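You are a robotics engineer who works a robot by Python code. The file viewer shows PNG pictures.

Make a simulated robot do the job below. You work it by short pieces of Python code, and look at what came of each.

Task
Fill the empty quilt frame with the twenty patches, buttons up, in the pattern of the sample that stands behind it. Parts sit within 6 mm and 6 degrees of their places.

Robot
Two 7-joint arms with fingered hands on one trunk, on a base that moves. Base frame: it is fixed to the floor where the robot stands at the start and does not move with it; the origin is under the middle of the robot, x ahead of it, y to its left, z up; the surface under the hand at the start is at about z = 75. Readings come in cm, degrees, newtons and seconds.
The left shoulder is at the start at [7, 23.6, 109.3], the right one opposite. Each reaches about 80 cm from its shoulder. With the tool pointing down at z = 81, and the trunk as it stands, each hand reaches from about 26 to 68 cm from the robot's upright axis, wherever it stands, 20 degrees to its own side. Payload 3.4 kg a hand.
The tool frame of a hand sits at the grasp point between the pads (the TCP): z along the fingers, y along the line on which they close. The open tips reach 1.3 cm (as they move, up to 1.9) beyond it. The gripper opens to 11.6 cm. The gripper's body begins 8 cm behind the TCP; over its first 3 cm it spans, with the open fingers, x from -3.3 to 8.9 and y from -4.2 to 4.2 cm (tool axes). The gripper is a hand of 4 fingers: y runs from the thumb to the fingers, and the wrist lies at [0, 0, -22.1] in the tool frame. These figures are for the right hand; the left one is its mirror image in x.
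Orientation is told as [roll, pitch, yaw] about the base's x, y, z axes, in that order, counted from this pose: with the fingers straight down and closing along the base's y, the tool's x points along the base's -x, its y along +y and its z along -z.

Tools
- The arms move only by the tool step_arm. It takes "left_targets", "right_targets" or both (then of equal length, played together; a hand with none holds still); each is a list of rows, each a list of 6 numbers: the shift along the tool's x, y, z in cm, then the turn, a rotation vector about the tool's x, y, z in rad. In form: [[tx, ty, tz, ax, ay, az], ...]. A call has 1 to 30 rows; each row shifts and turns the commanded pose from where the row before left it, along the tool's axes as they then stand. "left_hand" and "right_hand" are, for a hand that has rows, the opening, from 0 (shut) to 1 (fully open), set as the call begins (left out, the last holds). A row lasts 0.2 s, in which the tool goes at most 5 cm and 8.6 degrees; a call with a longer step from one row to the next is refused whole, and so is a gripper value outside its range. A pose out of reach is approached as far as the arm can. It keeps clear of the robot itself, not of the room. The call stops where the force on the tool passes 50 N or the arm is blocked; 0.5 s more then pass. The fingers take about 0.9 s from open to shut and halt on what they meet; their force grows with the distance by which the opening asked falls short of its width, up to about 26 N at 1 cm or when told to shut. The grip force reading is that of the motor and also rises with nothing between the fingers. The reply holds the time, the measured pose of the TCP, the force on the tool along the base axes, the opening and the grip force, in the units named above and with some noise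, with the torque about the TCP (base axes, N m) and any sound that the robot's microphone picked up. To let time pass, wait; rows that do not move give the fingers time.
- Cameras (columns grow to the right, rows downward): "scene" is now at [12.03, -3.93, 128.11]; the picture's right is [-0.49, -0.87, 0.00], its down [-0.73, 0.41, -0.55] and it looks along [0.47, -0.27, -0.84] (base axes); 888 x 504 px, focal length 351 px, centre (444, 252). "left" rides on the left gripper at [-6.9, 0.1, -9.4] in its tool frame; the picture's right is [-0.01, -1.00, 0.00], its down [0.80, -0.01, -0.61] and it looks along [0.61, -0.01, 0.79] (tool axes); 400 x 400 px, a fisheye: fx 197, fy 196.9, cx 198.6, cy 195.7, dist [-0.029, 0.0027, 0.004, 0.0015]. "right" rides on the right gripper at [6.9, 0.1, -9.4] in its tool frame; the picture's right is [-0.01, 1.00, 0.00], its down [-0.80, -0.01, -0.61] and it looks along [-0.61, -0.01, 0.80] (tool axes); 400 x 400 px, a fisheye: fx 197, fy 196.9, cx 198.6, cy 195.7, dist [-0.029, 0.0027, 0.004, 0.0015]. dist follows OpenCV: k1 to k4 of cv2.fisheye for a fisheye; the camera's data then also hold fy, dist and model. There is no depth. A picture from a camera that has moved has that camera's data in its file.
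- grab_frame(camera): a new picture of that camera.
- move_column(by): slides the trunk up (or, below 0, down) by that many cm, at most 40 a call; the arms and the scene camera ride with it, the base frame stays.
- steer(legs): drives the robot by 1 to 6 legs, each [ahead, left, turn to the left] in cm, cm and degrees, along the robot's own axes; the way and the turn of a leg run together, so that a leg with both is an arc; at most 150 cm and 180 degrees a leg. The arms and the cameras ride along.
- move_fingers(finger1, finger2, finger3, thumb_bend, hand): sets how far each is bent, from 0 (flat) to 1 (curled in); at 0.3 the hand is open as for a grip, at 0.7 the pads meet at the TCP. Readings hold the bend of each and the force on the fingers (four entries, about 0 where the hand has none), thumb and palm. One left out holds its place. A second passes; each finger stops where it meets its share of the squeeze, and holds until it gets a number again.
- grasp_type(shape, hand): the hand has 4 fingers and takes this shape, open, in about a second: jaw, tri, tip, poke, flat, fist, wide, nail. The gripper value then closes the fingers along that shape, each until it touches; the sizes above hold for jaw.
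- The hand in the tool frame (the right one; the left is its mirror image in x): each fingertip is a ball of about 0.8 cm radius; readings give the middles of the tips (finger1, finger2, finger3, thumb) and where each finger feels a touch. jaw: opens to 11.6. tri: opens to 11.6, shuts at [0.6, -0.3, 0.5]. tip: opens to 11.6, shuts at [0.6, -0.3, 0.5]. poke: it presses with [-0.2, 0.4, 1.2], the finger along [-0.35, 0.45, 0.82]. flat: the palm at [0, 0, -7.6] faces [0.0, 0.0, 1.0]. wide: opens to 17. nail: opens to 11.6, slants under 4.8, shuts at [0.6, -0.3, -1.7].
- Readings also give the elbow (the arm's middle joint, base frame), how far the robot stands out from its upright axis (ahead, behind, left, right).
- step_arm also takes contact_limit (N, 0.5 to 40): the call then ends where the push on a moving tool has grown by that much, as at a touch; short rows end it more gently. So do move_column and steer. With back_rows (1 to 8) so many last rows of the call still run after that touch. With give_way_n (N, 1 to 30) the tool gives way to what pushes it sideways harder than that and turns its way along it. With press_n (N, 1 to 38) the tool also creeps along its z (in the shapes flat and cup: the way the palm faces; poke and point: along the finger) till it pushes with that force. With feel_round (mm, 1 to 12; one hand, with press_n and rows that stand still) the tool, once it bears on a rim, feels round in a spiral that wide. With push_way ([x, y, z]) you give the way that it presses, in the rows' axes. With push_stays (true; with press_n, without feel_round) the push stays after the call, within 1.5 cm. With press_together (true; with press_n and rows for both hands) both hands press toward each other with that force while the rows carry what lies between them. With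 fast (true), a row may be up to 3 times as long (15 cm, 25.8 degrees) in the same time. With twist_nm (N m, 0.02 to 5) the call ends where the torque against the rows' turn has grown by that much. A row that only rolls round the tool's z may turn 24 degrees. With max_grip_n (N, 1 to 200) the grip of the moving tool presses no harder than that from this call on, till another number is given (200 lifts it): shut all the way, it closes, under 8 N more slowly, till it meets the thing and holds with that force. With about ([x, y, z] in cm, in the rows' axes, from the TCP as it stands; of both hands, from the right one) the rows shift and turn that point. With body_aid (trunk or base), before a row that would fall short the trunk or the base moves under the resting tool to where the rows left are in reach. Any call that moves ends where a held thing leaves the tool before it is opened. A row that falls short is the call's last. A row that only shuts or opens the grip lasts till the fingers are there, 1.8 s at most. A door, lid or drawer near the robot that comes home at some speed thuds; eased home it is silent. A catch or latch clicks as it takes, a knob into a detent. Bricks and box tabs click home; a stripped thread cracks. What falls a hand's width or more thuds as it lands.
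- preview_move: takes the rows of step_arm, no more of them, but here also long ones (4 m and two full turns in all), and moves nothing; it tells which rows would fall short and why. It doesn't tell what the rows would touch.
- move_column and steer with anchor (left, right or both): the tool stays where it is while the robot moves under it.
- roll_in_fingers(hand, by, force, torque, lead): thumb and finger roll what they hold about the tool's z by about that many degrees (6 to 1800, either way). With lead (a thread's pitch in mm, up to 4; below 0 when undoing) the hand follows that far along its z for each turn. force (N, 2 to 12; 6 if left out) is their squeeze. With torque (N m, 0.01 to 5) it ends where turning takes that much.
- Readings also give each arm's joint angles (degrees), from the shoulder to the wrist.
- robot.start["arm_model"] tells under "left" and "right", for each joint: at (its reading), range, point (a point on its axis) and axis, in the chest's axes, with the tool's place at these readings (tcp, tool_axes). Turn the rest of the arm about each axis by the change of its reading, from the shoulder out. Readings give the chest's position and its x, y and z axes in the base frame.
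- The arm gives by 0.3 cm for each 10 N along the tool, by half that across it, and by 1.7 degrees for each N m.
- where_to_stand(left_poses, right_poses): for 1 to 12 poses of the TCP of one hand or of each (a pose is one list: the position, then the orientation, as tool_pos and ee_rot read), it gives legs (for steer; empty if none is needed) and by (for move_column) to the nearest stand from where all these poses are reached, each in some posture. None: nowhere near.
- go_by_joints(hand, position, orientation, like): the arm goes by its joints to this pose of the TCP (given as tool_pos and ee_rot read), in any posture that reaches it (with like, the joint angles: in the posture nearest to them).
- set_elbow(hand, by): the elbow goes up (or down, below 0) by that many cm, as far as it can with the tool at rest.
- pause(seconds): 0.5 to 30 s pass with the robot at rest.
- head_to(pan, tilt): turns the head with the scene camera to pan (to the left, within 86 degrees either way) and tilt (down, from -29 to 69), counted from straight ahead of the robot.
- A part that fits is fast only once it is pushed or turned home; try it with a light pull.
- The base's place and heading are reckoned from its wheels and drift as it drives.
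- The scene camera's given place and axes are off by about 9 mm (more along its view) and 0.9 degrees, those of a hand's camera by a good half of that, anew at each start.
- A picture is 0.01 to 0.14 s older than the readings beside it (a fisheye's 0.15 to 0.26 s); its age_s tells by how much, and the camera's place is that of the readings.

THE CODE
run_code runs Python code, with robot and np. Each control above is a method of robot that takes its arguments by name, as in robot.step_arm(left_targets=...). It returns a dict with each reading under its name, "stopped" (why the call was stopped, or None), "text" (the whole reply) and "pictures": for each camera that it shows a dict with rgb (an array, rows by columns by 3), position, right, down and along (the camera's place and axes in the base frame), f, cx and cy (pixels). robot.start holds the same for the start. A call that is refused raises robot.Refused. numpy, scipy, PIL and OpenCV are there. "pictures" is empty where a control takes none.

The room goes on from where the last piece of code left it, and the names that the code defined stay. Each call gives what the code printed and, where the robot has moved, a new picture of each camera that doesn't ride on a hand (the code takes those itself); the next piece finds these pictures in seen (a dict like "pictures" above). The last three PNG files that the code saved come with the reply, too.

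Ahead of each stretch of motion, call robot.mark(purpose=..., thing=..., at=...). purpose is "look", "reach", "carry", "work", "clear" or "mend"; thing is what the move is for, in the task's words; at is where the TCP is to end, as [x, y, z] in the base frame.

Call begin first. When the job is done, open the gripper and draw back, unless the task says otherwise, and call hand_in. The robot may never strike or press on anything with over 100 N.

Request:
begin()

```text
The code runs in /workdir/runs/start0.
t: 0.0
left_tool_pos: [45.25, 0.88, 106.59]
left_ee_rot: [0.0, 0.0, 0.0]
left_ft_force: [0.6, -0.6, 0.4]
left_ft_torque: [0.01, 0.01, 0.01]
left_finger_gap: 11.62
left_gripper_force: 0.1
left_shape: jaw
left_bend: [0.3, 0.3, 0.3, 0.3]
left_finger forces: [0.1, 0.0, 0.0, 0.0, 0.1, 0.0]
left_fingertips: [[-1.95, 6.58, 0.51], [1.84, 6.59, 0.47], [1.91, -6.67, 0.39], [-1.89, -6.59, 0.45]]
left_joint angles: [103.2, 11.5, -71.3, 78.9, -80.7, 113.1, -18.6]
left_elbow: [33.35, 26.3, 116.65]
right_tool_pos: [36.61, -30.05, 108.45]
right_ee_rot: [0.2, 0.0, 0.0]
right_ft_force: [1.0, -0.3, 0.4]
right_ft_torque: [0.02, -0.02, 0.02]
right_finger_gap: 11.58
right_gripper_force: 0.1
right_shape: jaw
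right_bend: [0.3, 0.3, 0.3, 0.3]
right_finger forces: [0.0, 0.0, 0.1, 0.1, 0.0, 0.1]
right_fingertips: [[1.88, 6.59, 0.46], [-1.87, 6.64, 0.53], [-1.88, -6.6, 0.44], [1.84, -6.53, 0.52]]
right_joint angles: [2.3, 132.6, 19.2, 112.4, -42.9, 90.0, 119.1]
right_elbow: [8.89, -42.98, 128.88]
trunk travel left (down, up): [-60.0, 34.0]
robot x, y, heading: [0.19, 0.22, -0.2]
stands out: [54.8, 26.3, 33.4, 50.9]
chest position: [0.25, -0.09, 109.27]
chest axes: [[1.0, 0.0, -0.0024], [0.0, 1.0, 0.0011], [0.0024, -0.0011, 1.0]]
head pan, tilt: [-29.5, 56.8]
at 0 s; pictures: scene
```

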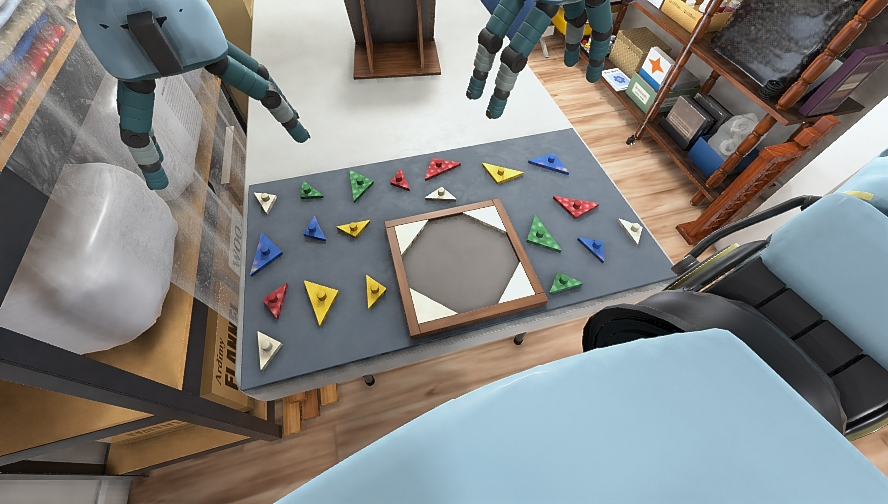

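```python
import cv2, json
from PIL import Image
print(robot.start.keys())
print({k:v for k,v in robot.start.items() if k not in ('pictures','text')})
def save(p,name,s=1):
    im=Image.fromarray(p['rgb'])
    if s!=1: im=im.resize((int(im.width*s),int(im.height*s)),Image.LANCZOS)
    im.save(name)
for c in ['scene','left','right']:
    r=robot.grab_frame(camera=c)
    print(r.keys())
    p=r['pictures'][c]
    print({k:v for k,v in p.items() if k!='rgb'})
    save(p,c+'.png',2)
```

```text
dict_keys(['stopped', 'text', 't', 'left_tool_pos', 'left_ee_rot', 'left_ft_force', 'left_ft_torque', 'left_finger_gap', 'left_gripper_force', 'left_shape', 'left_bend', 'left_finger forces', 'left_fingertips', 'left_joint angles', 'left_elbow', 'right_tool_pos', 'right_ee_rot', 'right_ft_force', 'right_ft_torque', 'right_finger_gap', 'right_gripper_force', 'right_shape', 'right_bend', 'right_finger forces', 'right_fingertips', 'right_joint angles', 'right_elbow', 'trunk travel left (down, up)', 'robot x, y, heading', 'stands out', 'chest position', 'chest axes', 'head pan, tilt', 'pictures', 'arm_model'])
{'stopped': None, 't': 0.0, 'left_tool_pos': [45.25, 0.88, 106.59], 'left_ee_rot': [0.0, 0.0, 0.0], 'left_ft_force': [0.6, -0.6, 0.4], 'left_ft_torque': [0.01, 0.01, 0.01], 'left_finger_gap': 11.62, 'left_gripper_force': 0.1, 'left_shape': 'jaw', 'left_bend': [0.3, 0.3, 0.3, 0.3], 'left_finger forces': [0.1, 0.0, 0.0, 0.0, 0.1, 0.0], 'left_fingertips': [[-1.95, 6.58, 0.51], [1.84, 6.59, 0.47], [1.91, -6.67, 0.39], [-1.89, -6.59, 0.45]], 'left_joint angles': [103.2, 11.5, -71.3, 78.9, -80.7, 113.1, -18.6], 'left_elbow': [33.35, 26.3, 116.65], 'right_tool_pos': [36.61, -30.05, 108.45], 'right_ee_rot': [0.2, 0.0, 0.0], 'right_ft_force': [1.0, -0.3, 0.4], 'right_ft_torque': [0.02, -0.02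, 0.02], 'right_finger_gap': 11.58, 'right_gripper_force': 0.1, 'right_shape': 'jaw', 'right_bend': [0.3, 0.3, 0.3, 0.3], 'right_finger forces': [0.0, 0.0, 0.1, 0.1, 0.0, 0.1], 'right_fingertips': [[1.88, 6.59, 0.46], [-1.87, 6.64, 0.53], [-1.88, -6.6, 0.44], [1.84, -6.53, 0.52]], 'right_joint angles': [2.3, 132.6, 19.2, 112.4, -42.9, 90.0, 119.1], 'right_elbow': [8.89, -42.98, 128.88], 'trunk travel left (down, up)': [-60.0, 34.0], 'robot x, y, heading': [0.19, 0.22, -0.2], 'stands out': [54.8, 26.3, 33.4, 50.9], 'chest position': [0.25, -0.09, 109.27], 'chest axes': [[1.0, 0.0, -0.0024], [0.0, 1.0, 0.0011], [0.0024, -0.0011, 1.0]], 'head pan, tilt': [-29.5, 56.8], 'arm_model': {'left': {'at': [103.24, 11.55, -71.29, 78.89, -80.67, 113.06, -18.62], 'range': [[-66.0, 170.0], [-23.0, 147.0], [-147.0, 147.0], [2.0, 144.0], [-164.0, 164.0], [-115.0, 115.0], [-172.0, 172.0]], 'point': [[6.74, 17.04, 0.01], [6.74, 23.73, 0.0], [14.56, 25.37, 1.86], [33.13, 26.55, 7.22], [38.58, 19.16, 11.48], [44.61, 1.17, 19.61], [44.63, 1.17, 14.11]], 'axis': [[0.0, -1.0, 0.0011], [-0.2313, 0.001, 0.9729], [-0.9532, -0.2004, -0.2264], [0.2816, -0.3153, -0.9063], [-0.2919, 0.8716, -0.3939], [0.9476, 0.3194, 0.0044], [-0.0049, 0.0009, 1.0]], 'slides': [False, False, False, False, False, False, False], 'tcp': [44.71, 1.15, -2.53], 'tool_axes': [[-1.0, -0.0001, -0.0049], [-0.0001, 1.0, -0.0009], [0.0049, -0.0009, -1.0]]}, 'right': {'at': [2.31, 132.63, 19.23, 112.43, -42.94, 89.96, 119.15], 'range': [[-66.0, 170.0], [-23.0, 147.0], [-147.0, 147.0], [2.0, 144.0], [-164.0, 164.0], [-115.0, 115.0], [-172.0, 172.0]], 'point': [[6.74, -16.8, 0.04], [6.74, -23.49, 0.05], [6.5, -29.52, 5.61], [8.62, -42.96, 19.39], [18.05, -39.93, 21.51], [36.08, -29.88, 21.56], [36.1, -29.88, 16.06]], 'axis': [[0.0,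 -1.0, 0.0011], [-0.9991, 0.0, -0.0427], [-0.0289, -0.735, 0.6774], [-0.3587, 0.6402, 0.6793], [0.8734, 0.4869, 0.0023], [-0.4869, 0.8734, -0.0025], [0.0039, -0.0007, -1.0]], 'slides': [False, False, False, False, False, False, False], 'tcp': [36.16, -29.9, -0.58], 'tool_axes': [[-1.0, 0.0002, -0.0039], [0.0002, 1.0, -0.0007], [0.0039, -0.0007, -1.0]]}}}
dict_keys(['stopped', 'text', 'taken', 'pictures'])
{'position': array([ 12.03,  -3.93, 128.11]), 'right': array([-4.917e-01, -8.707e-01,  2.000e-04]), 'down': array([-0.7299,  0.412 , -0.5454]), 'along': array([ 0.4748, -0.2684, -0.8382]), 'f': 350.9, 'cx': 444.0, 'cy': 252.0, 'age_s': 0.108}
dict_keys(['stopped', 'text', 'taken', 'pictures'])
{'position': array([ 52.23,   0.99, 116.05]), 'right': array([ 0.0103, -1.    , -0.0019]), 'down': array([-0.7946, -0.0093,  0.6071]), 'along': array([-0.6071, -0.0047, -0.7946]), 'f': 197.0, 'cx': 198.6, 'cy': 195.7, 'fy': 196.9, 'dist': array([-0.029 ,  0.0027,  0.004 ,  0.0015]), 'model': 'fisheye', 'age_s': 0.195}
dict_keys(['stopped', 'text', 'taken', 'pictures'])
{'position': array([ 29.84, -30.09, 118.14]), 'right': array([0.0094, 1.    , 0.0019]), 'down': array([ 0.7957, -0.0087,  0.6055]), 'along': array([ 0.6056, -0.0042, -0.7958]), 'f': 197.0, 'cx': 198.6, 'cy': 195.7, 'fy': 196.9, 'dist': array([-0.029 ,  0.0027,  0.004 ,  0.0015]), 'model': 'fisheye', 'age_s': 0.206}
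at 0 s; pictures: scene.png, left.png, right.png
```

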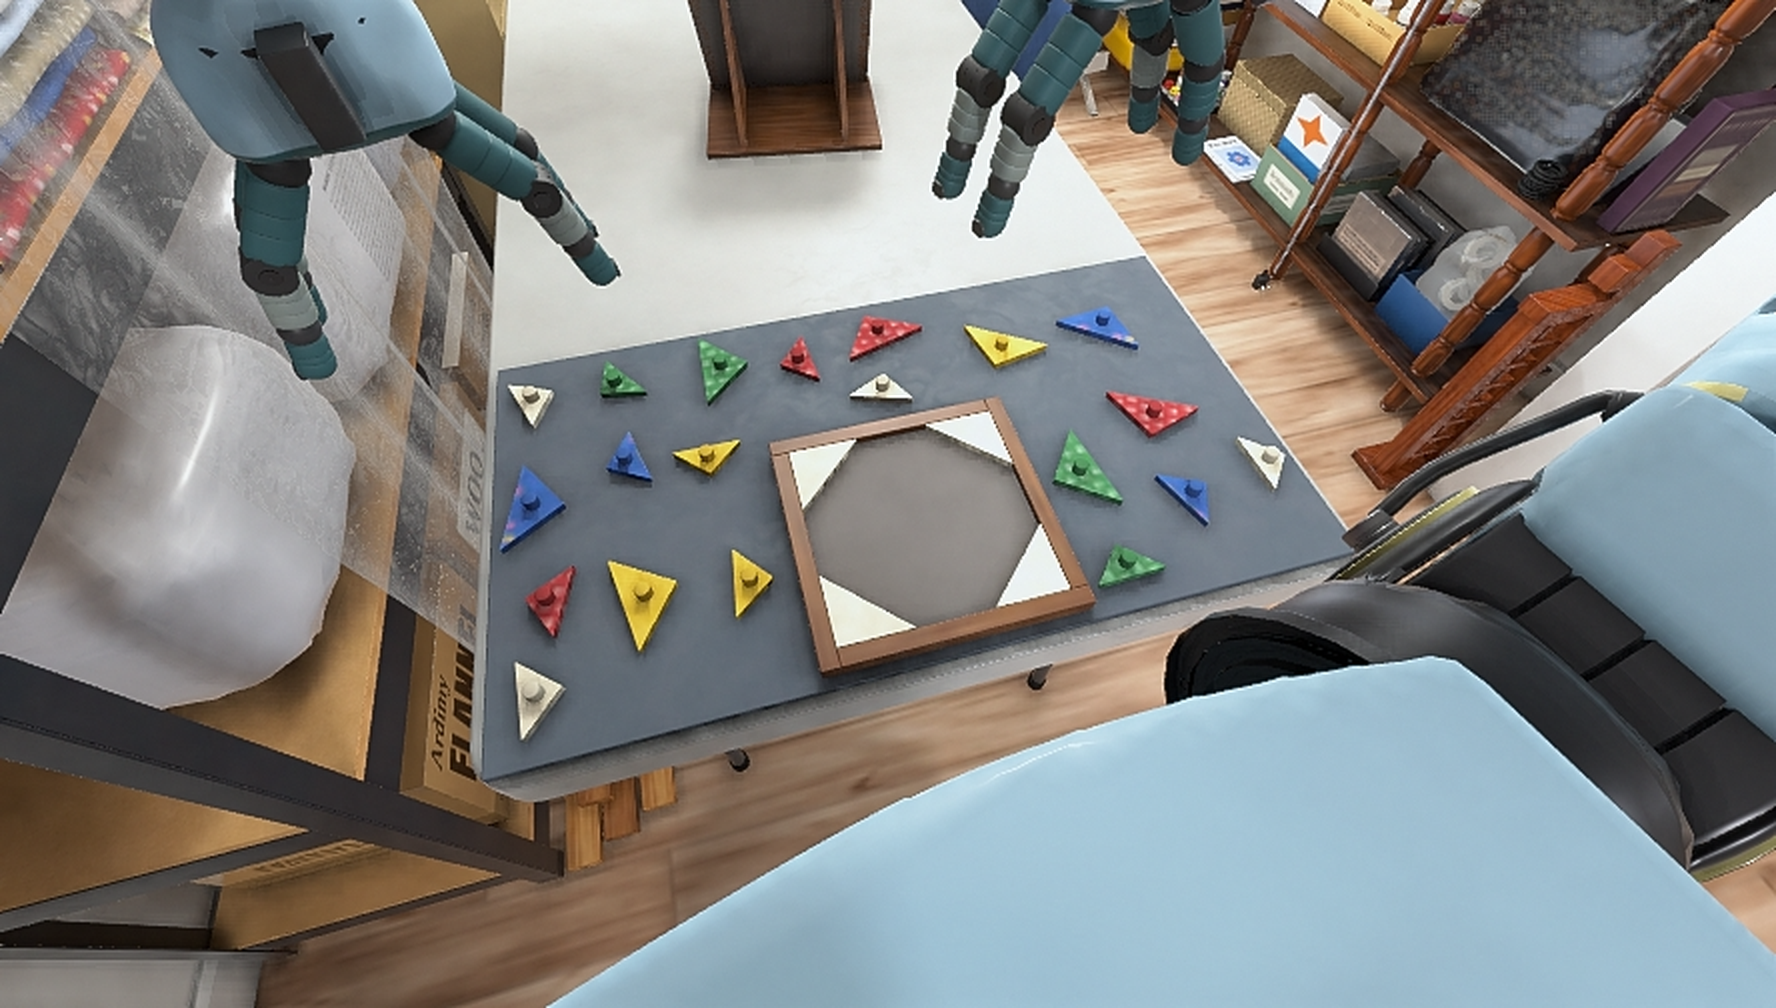

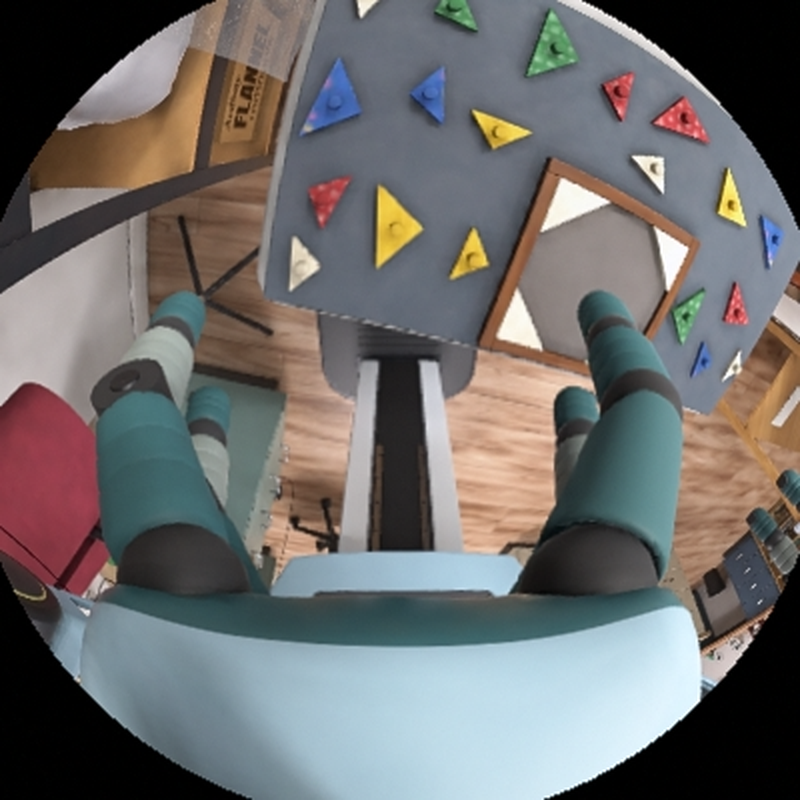

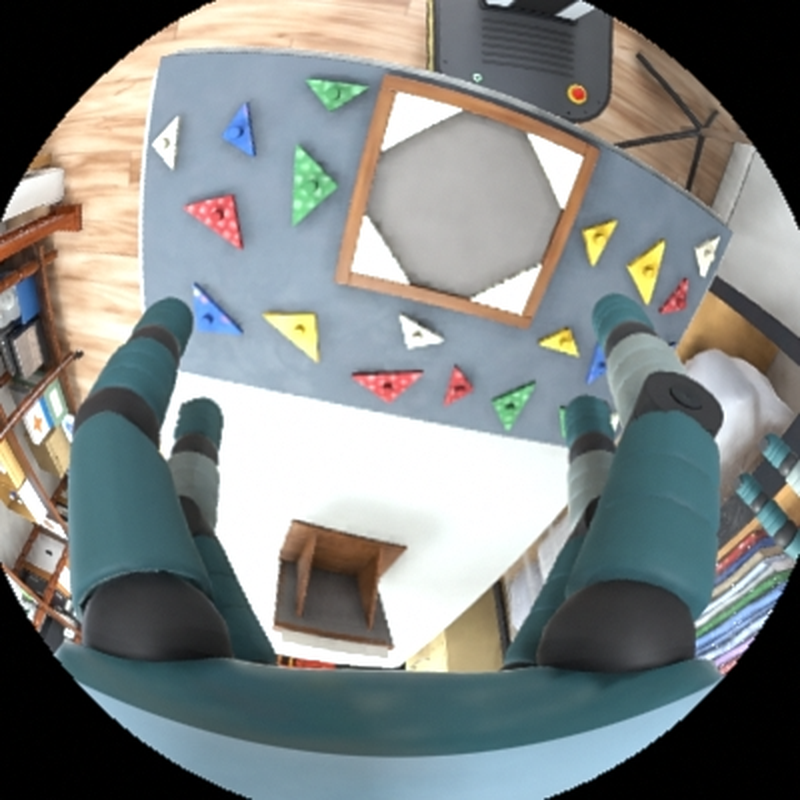

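```python
P0={c:robot.grab_frame(camera=c)['pictures'][c] for c in ['scene','left','right']}
def ray(p,u,v):
    if p.get('model')=='fisheye':
        K=np.array([[p['f'],0,p['cx']],[0,p['fy'],p['cy']],[0,0,1]])
        xd=(u-p['cx'])/p['f']; yd=(v-p['cy'])/p['fy']
        td=np.hypot(xd,yd); th=td; k=p['dist']
        for _ in range(20):
            f=th*(1+k[0]*th**2+k[1]*th**4+k[2]*th**6+k[3]*th**8)-td
            df=1+3*k[0]*th**2+5*k[1]*th**4+7*k[2]*th**6+9*k[3]*th**8
            th=th-f/df
        s=np.sin(th)/max(td,1e-9)
        d=xd*s*p['right']+yd*s*p['down']+np.cos(th)*p['along']
    else:
        d=(u-p['cx'])/p['f']*p['right']+(v-p['cy'])/p['f']*p['down']+p['along']
    return d/np.linalg.norm(d)
def onz(p,u,v,z):
    d=ray(p,u,v); t=(z-p['position'][2])/d[2]
    return p['position']+t*d
s=P0['scene']
for n,(u,v) in dict(frameFL=(770,443),frameFR=(999,398),frameNR=(1094,598),frameNL=(822,670),matFL=(497,371),matFR=(1145,256),matNR=(1352,553),matNL=(484,780),standL=(707,156),standR=(882,148)).items():
    print(n,onz(s,u/2,v/2,75.5).round(1))
robot.mark(purpose='look',thing='sample',at=[36.6,-30,108.4])
r=robot.head_to(pan=-22,tilt=28)
print(r['text'])
save(robot.grab_frame(camera='scene')['pictures']['scene'],'scene.png',2)
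```

```text
frameFL [ 53.3 -14.4  75.5]
frameFR [ 47.3 -36.5  75.5]
frameNR [ 25.5 -31.   75.5]
frameNL [31.  -8.8 75.5]
matFL [75.5  6.  75.5]
matFR [ 57.1 -63.7  75.5]
matNR [ 18.  -52.9  75.5]
matNL [35.6 15.8 75.5]
standL [101.3 -26.9  75.5]
standR [ 91.6 -48.   75.5]
t: 1.3
left_tool_pos: [45.28, 0.89, 106.6]
left_ee_rot: [0.0, 0.0, 0.0]
left_ft_force: [-0.4, 0.1, -0.9]
left_ft_torque: [0.0, -0.01, 0.01]
left_finger_gap: 11.62
left_gripper_force: 0.1
left_shape: jaw
left_bend: [0.3, 0.3, 0.3, 0.3]
left_finger forces: [0.0, 0.1, 0.0, 0.0, 0.1, 0.1]
left_fingertips: [[-1.95, 6.58, 0.51], [1.84, 6.59, 0.47], [1.91, -6.67, 0.39], [-1.89, -6.59, 0.45]]
left_joint angles: [103.3, 11.5, -71.3, 78.7, -80.7, 113.1, -18.7]
left_elbow: [33.35, 26.3, 116.65]
right_tool_pos: [36.56, -30.06, 108.48]
right_ee_rot: [0.2, 0.1, 0.0]
right_ft_force: [1.0, -0.3, 0.3]
right_ft_torque: [-0.03, 0.01, 0.01]
right_finger_gap: 11.58
right_gripper_force: 0.1
right_shape: jaw
right_bend: [0.3, 0.3, 0.3, 0.3]
right_finger forces: [0.0, 0.0, 0.1, 0.1, 0.1, 0.0]
right_fingertips: [[1.88, 6.59, 0.46], [-1.87, 6.64, 0.53], [-1.88, -6.6, 0.44], [1.84, -6.53, 0.52]]
right_joint angles: [2.4, 132.6, 19.2, 112.4, -42.9, 90.1, 119.1]
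right_elbow: [8.89, -42.98, 128.88]
trunk travel left (down, up): [-60.0, 34.0]
robot x, y, heading: [0.19, 0.22, -0.2]
stands out: [54.8, 26.3, 33.3, 51.0]
chest position: [0.25, -0.09, 109.27]
chest axes: [[1.0, 0.0, -0.0024], [0.0, 1.0, 0.0011], [0.0024, -0.0011, 1.0]]
head pan, tilt: [-22.1, 28.1]
at 1 s; pictures: scene, scene.png
```

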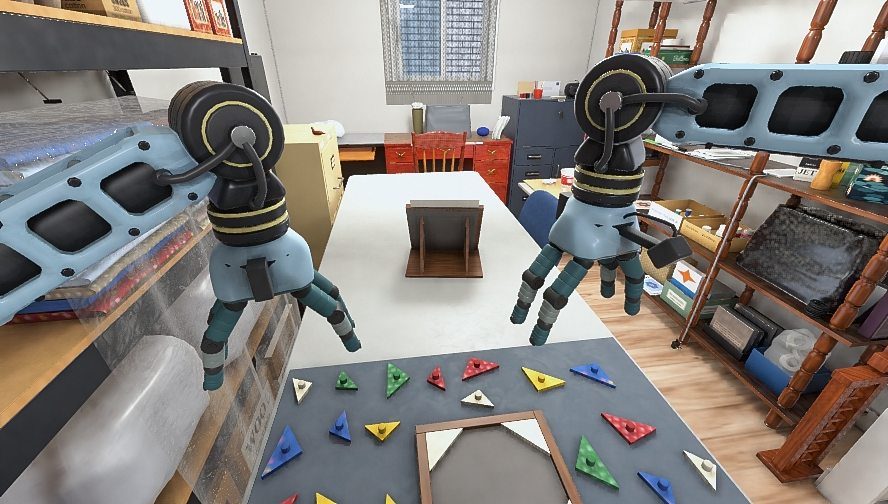

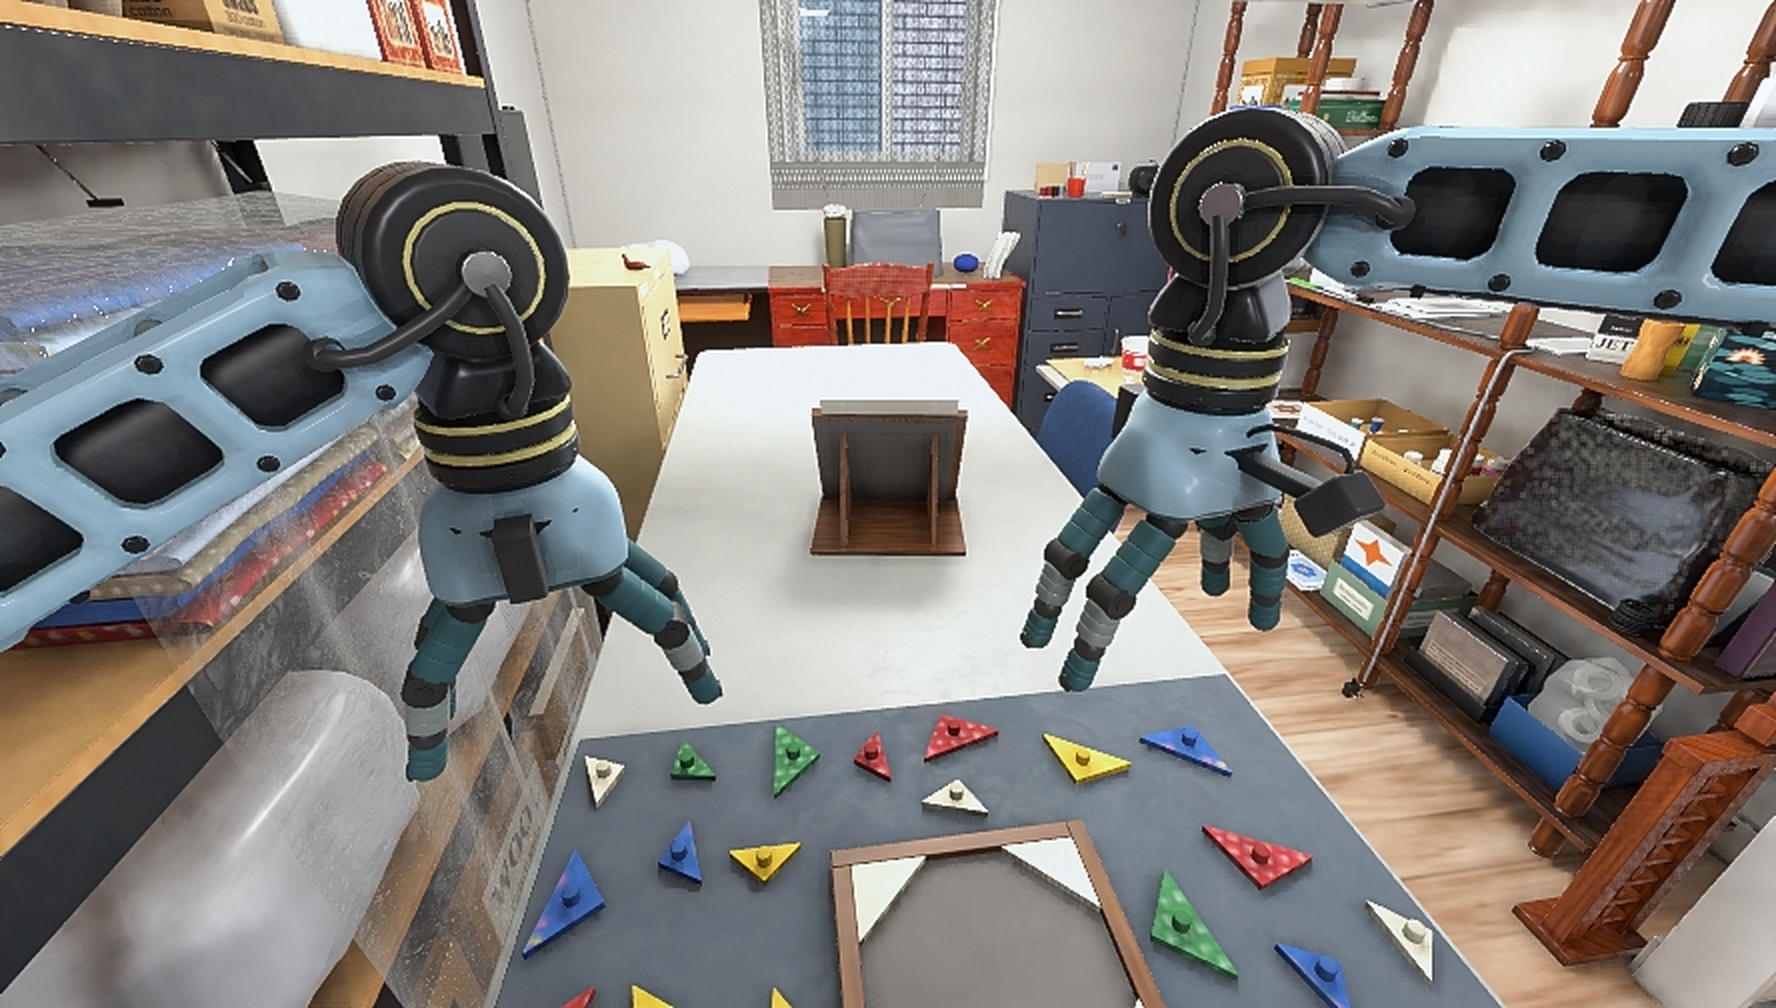

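```python
S1=robot.grab_frame(camera='scene')['pictures']['scene']
print({k:v for k,v in S1.items() if k!='rgb'})
for n,(u,v,z) in dict(standL=(811,553,75.5),standR=(966,553,75.5),standFL=(820,500,76),standFR=(957,500,76),tabFL=(697,350,75),tabFR=(955,343,75),matFL=(578,740,75.3),matFR=(1226,674,75.3),shelf1=(1350,695,0),shelf2=(1540,855,0),wood1=(1513,910,0),wood2=(1570,965,0),box=(1632,970,0),chairtop=(1080,382,80)).items():
    print(n,onz(S1,u/2,v/2,z).round(1))
im=Image.fromarray(S1['rgb']).crop((380,170,510,300)).resize((1040,1040),Image.LANCZOS); im.save('a.png')
im=Image.fromarray(P0['right']['rgb']).crop((120,240,220,340)).resize((1000,1000),Image.LANCZOS); im.save('b.png')
```

```text
{'position': array([ 14.81,  -4.  , 132.7 ]), 'right': array([-3.765e-01, -9.264e-01, -1.000e-04]), 'down': array([-0.439 ,  0.1785, -0.8806]), 'along': array([ 0.8158, -0.3315, -0.4739]), 'f': 350.9, 'cx': 444.0, 'cy': 252.0, 'age_s': 0.114}
standL [103.1 -27.2  75.5]
standR [ 94.2 -49.1  75.5]
standFL [118.2 -33.4  76. ]
standFR [109.3 -55.2  76. ]
tabFL [223.4 -28.4  75. ]
tabFR [ 201.7 -101.8   75. ]
matFL [77.   6.3 75.3]
matFR [ 58.9 -65.3  75.3]
shelf1 [  98.2 -170.     0. ]
shelf2 [  50.6 -164.1    0. ]
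wood1 [  45.4 -146.1    0. ]
wood2 [  35.2 -144.5    0. ]
box [  30.5 -153.8    0. ]
chairtop [ 144.4 -105.2   80. ]
at 1 s; pictures: a.png, b.png
```

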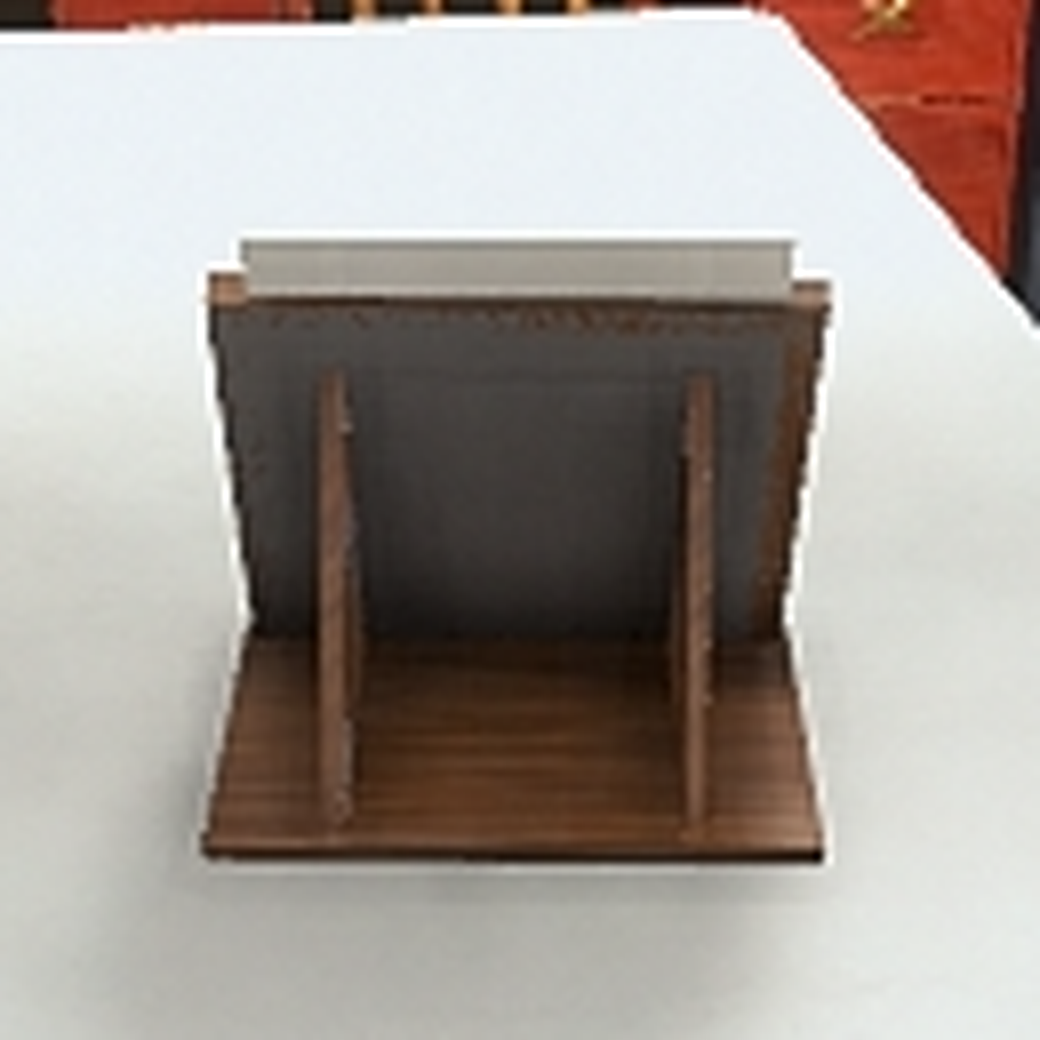

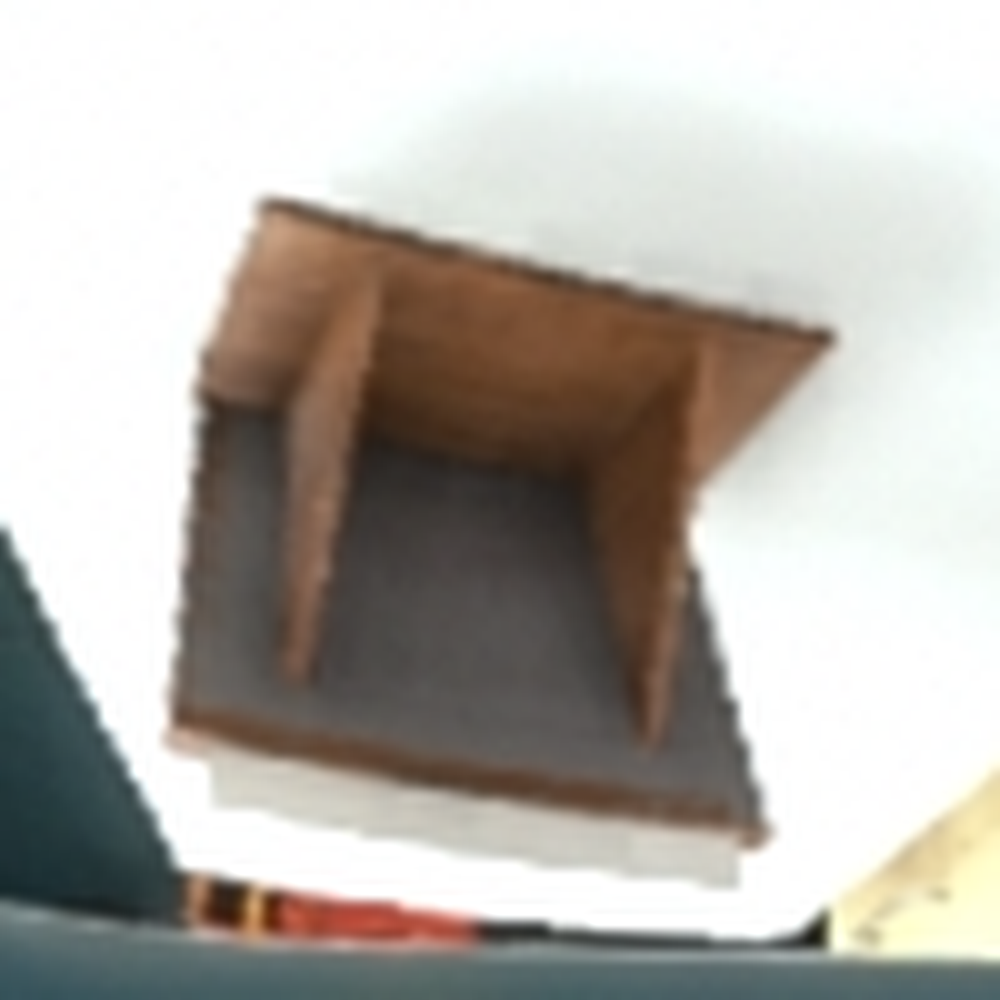

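```python
robot.mark(purpose='look',thing='aisle beside the table, the way to the sample',at=[36.6,-30,108.4])
r=robot.head_to(pan=-80,tilt=45)
S2=robot.grab_frame(camera='scene')['pictures']['scene']
print({k:v for k,v in S2.items() if k!='rgb'})
save(S2,'scene.png',2)
def floormap(ps,z=0,x0=-120,x1=220,y0=-220,y1=100,s=3):
    xs=np.arange(x1,x0,-1/s); ys=np.arange(y1,y0,-1/s)
    X,Y=np.meshgrid(xs,ys,indexing='ij')
    Pw=np.stack([X,Y,np.full_like(X,z)],-1)
    out=[]
    for p in ps:
        uv,ok=proj(p,Pw)
        im=cv2.remap(p['rgb'],uv[...,0].astype(np.float32),uv[...,1].astype(np.float32),cv2.INTER_CUBIC)
        im[~ok]=0
        im=np.ascontiguousarray(im)
        for x in range(int(np.ceil(x0/50)*50),x1,50):
            cv2.line(im,(0,int((x1-x)*s)),(im.shape[1],int((x1-x)*s)),(0,255,255),1); cv2.putText(im,f'x{x}',(2,int((x1-x)*s)-2),0,0.5,(0,255,0),1)
        for y in range(int(np.ceil(y0/50)*50),y1,50):
            cv2.line(im,(int((y1-y)*s),0),(int((y1-y)*s),im.shape[0]),(0,255,255),1); cv2.putText(im,f'y{y}',(int((y1-y)*s)+2,14),0,0.5,(0,255,0),1)
        out.append(im)
    return out
def proj(p,Pw):
    d=np.asarray(Pw,float)-p['position']
    x=d@p['right']; y=d@p['down']; z=d@p['along']
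    if p.get('model')=='fisheye':
        r=np.hypot(x,y); th=np.arctan2(r,z); k=p['dist']
        td=th*(1+k[0]*th**2+k[1]*th**4+k[2]*th**6+k[3]*th**8)
        s=td/np.maximum(r,1e-9)
        return np.stack([p['cx']+p['f']*x*s,p['cy']+p['fy']*y*s],-1), th<1.2
    zz=np.where(z>1e-3,z,1e-3)
    return np.stack([p['cx']+p['f']*x/zz,p['cy']+p['f']*y/zz],-1), z>1e-3
a,b,c=floormap([S2,P0['left'],P0['right']])
Image.fromarray(a).save('a.png'); Image.fromarray(np.hstack([b,c])).save('b.png')
```

```text
{'position': array([  6.88,  -9.07, 129.85]), 'right': array([-0.985 , -0.1728,  0.0021]), 'down': array([-0.1236,  0.696 , -0.7073]), 'along': array([ 0.1207, -0.6969, -0.7069]), 'f': 350.9, 'cx': 444.0, 'cy': 252.0, 'age_s': 0.117}
at 3 s; pictures: scene, scene.png, a.png, b.png
```

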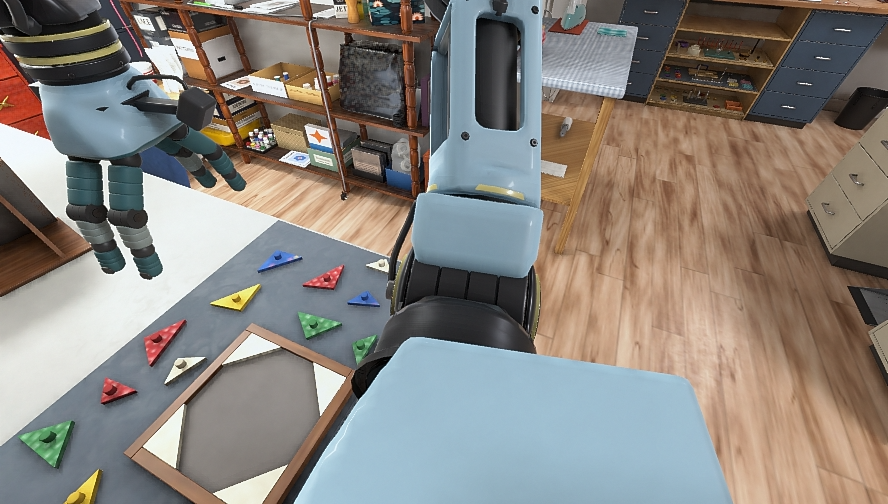

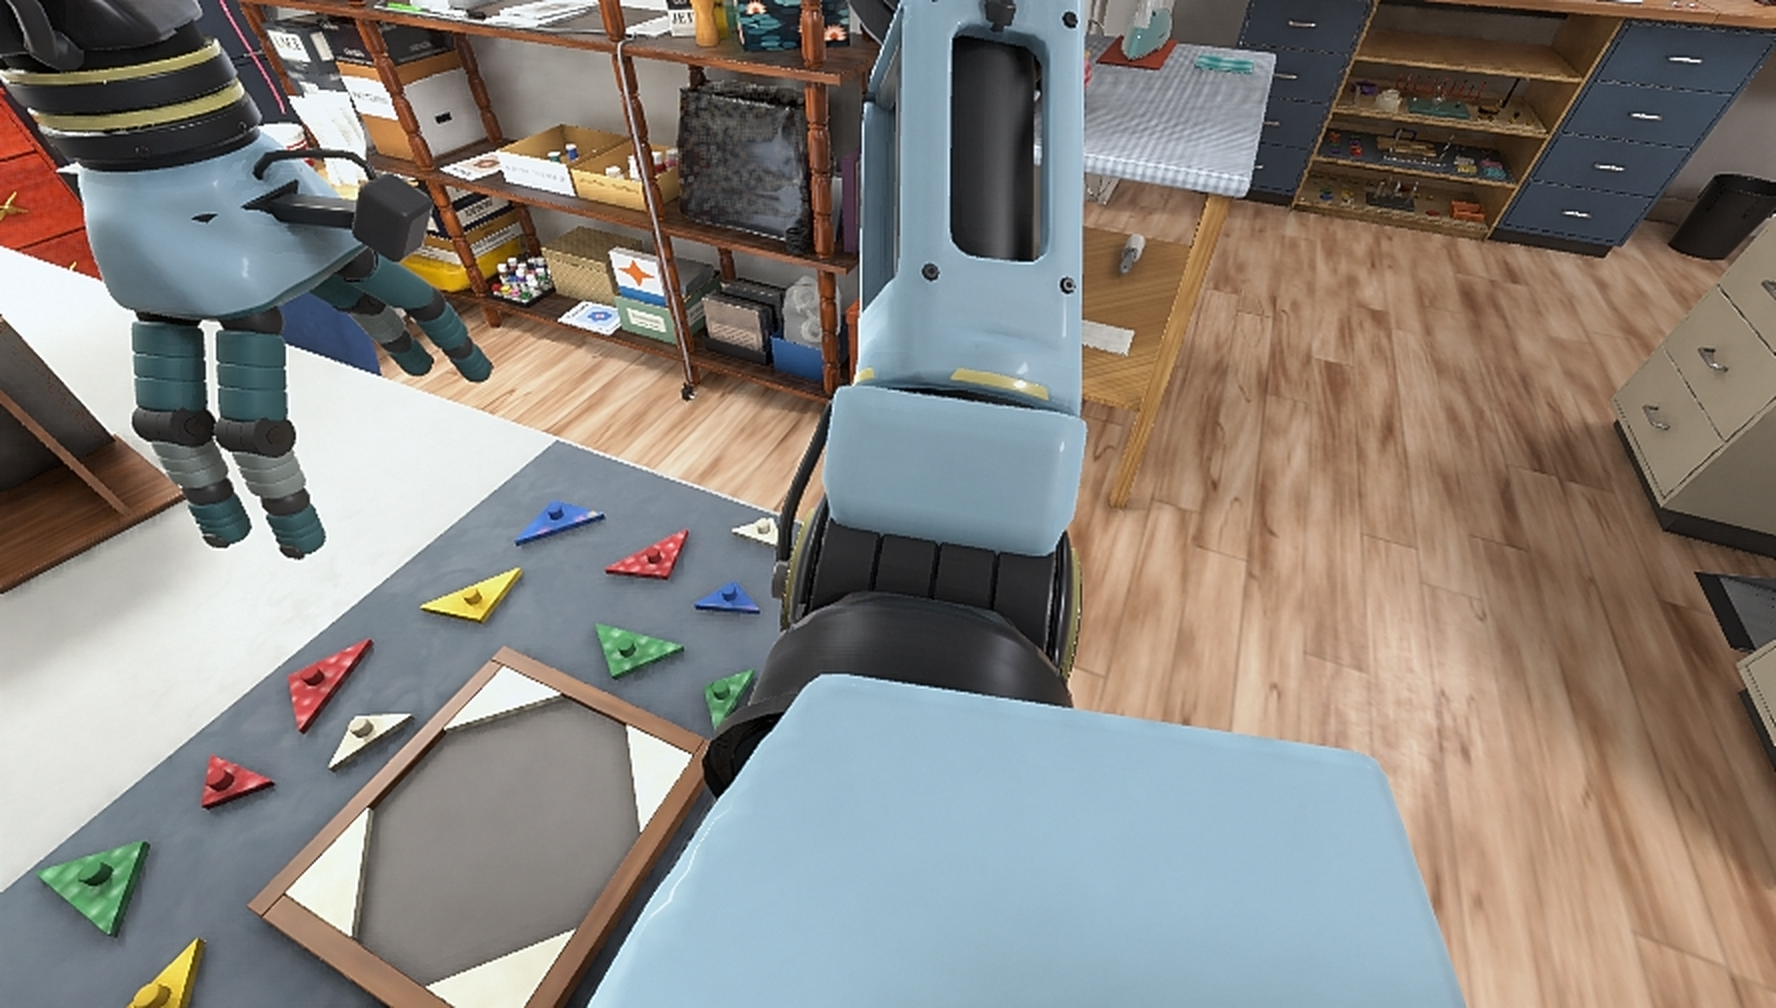

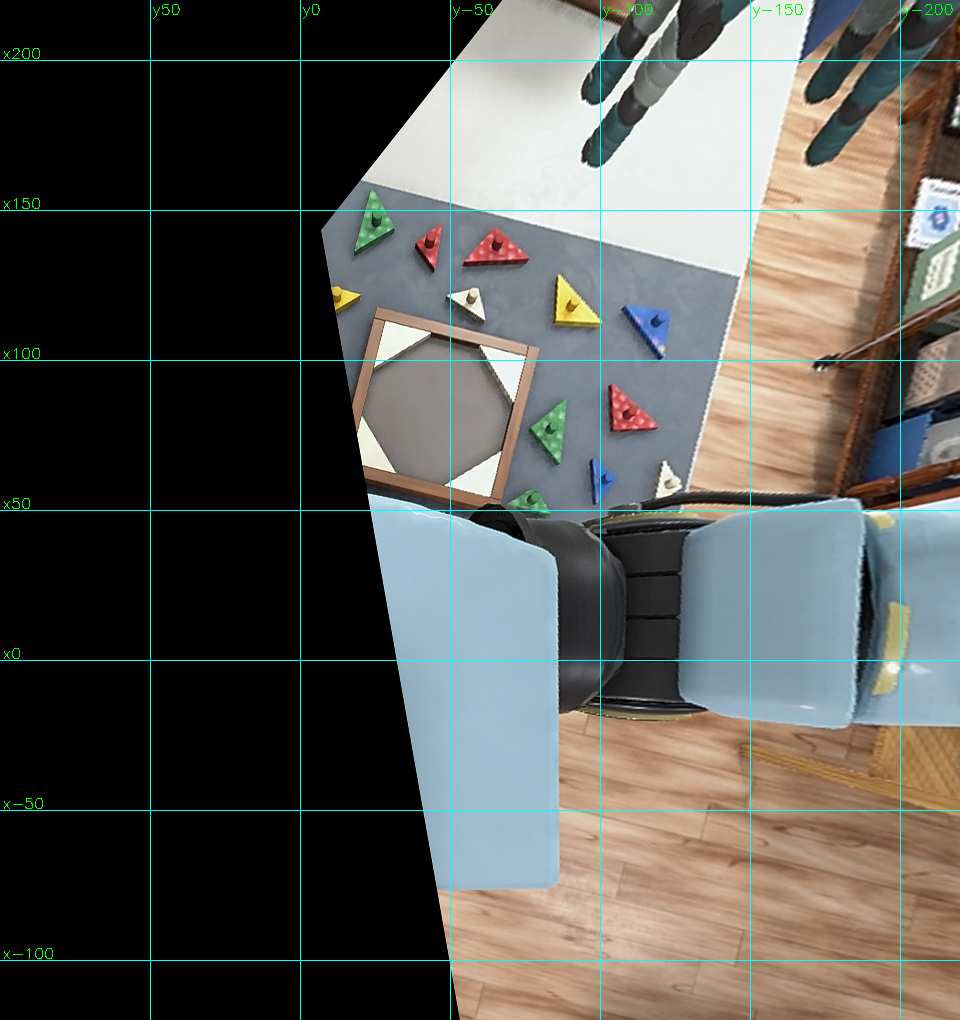

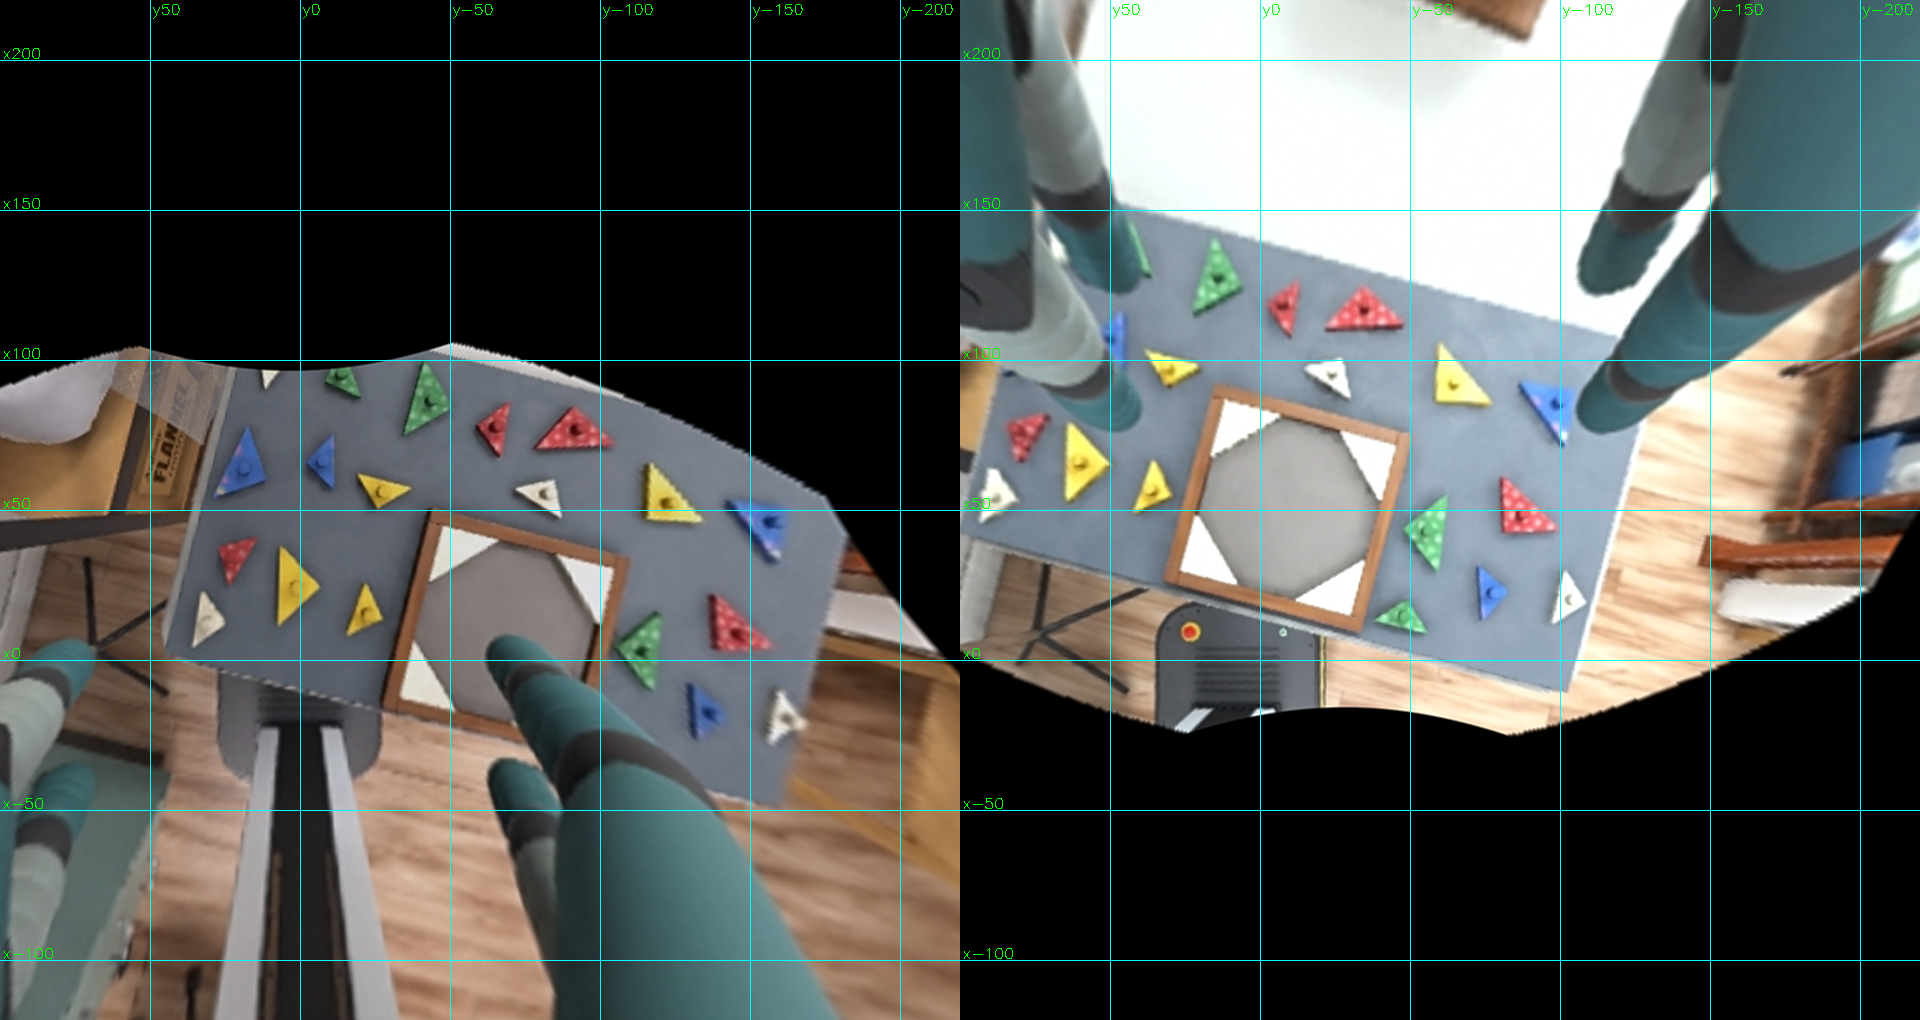

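```python
from scipy.spatial.transform import Rotation as Rot
from scipy.optimize import least_squares
th0=np.radians(-14.4); U=np.array([np.cos(th0),np.sin(th0),0]); V=np.array([-np.sin(th0),np.cos(th0),0])
def uv_(p): return np.array([p@U,p@V,p[2]]).round(1)
s=P0['scene']
for px in [(740,768),(1037,688),(585,866),(620,836),(660,806)]:
    print(uv_(onz(s,px[0]/2,px[1]/2,0)))
Image.fromarray(s['rgb']).crop((240,300,600,450)).resize((1440,600),Image.LANCZOS).save('a.png')
AM=robot.start['arm_model']
def fk(hand,q,full=False):
    m=AM[hand]; R=np.eye(3); t=np.zeros(3); pts=[]; axs=[]
    for i in range(7):
        a=np.array(m['axis'][i]); a=a/np.linalg.norm(a); p=np.array(m['point'][i])
        pts.append(R@p+t); axs.append(R@a)
        Ri=Rot.from_rotvec(a*np.radians(q[i]-m['at'][i])).as_matrix()
        t=R@(p-Ri@p)+t; R=R@Ri
    T=np.array(m['tool_axes']).T
    u_,_,vt=np.linalg.svd(T); T=u_@vt
    out=(R@np.array(m['tcp'])+t, R@T)
    return out+(np.array(pts),np.array(axs)) if full else out
R0=np.diag([-1.,1,-1])
def rpy2R(rpy): return Rot.from_euler('xyz',rpy,degrees=True).as_matrix()@R0
def R2rpy(R): return Rot.from_matrix(R@R0.T).as_euler('xyz',degrees=True)
for h in ['left','right']:
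    p,R,pts,_=fk(h,r[h+'_joint angles'],True)
    C=np.array(r['chest axes']).T; c=np.array(r['chest position'])
    print(h,(C@p+c).round(2),R2rpy(C@R).round(1),np.linalg.norm(pts[3]-pts[1]),np.linalg.norm(pts[5]-pts[3]))
help(robot)
```

```text
[46.6 16.8  0. ]
[ 46.5 -38.7   0. ]
[37.9 43.5  0. ]
[41.  37.7  0. ]
[44.  30.9  0. ]
left [ 45.01   1.08 106.68] [ 0.  -0.2  0.1] 27.504779564728018 30.486831661845418
right [ 36.36 -30.02 108.61] [ 0. -0. -0.] 27.507287973928694 30.49339114487433
Help on Robot in module __main__ object:

class Robot(builtins.object)
 |  Methods defined here:
 |
 |  __getattr__(self, name)
 |
 |  __init__(self)
 |      Initialize self.  See help(type(self)) for accurate signature.
 |
 |  ----------------------------------------------------------------------
 |  Data descriptors defined here:
 |
 |  __dict__
 |      dictionary for instance variables
 |
 |  __weakref__
 |      list of weak references to the object
 |
 |  ----------------------------------------------------------------------
 |  Data and other attributes defined here:
 |
 |  Refused = <class '__main__.Refused'>
at 3 s; pictures: a.png
```

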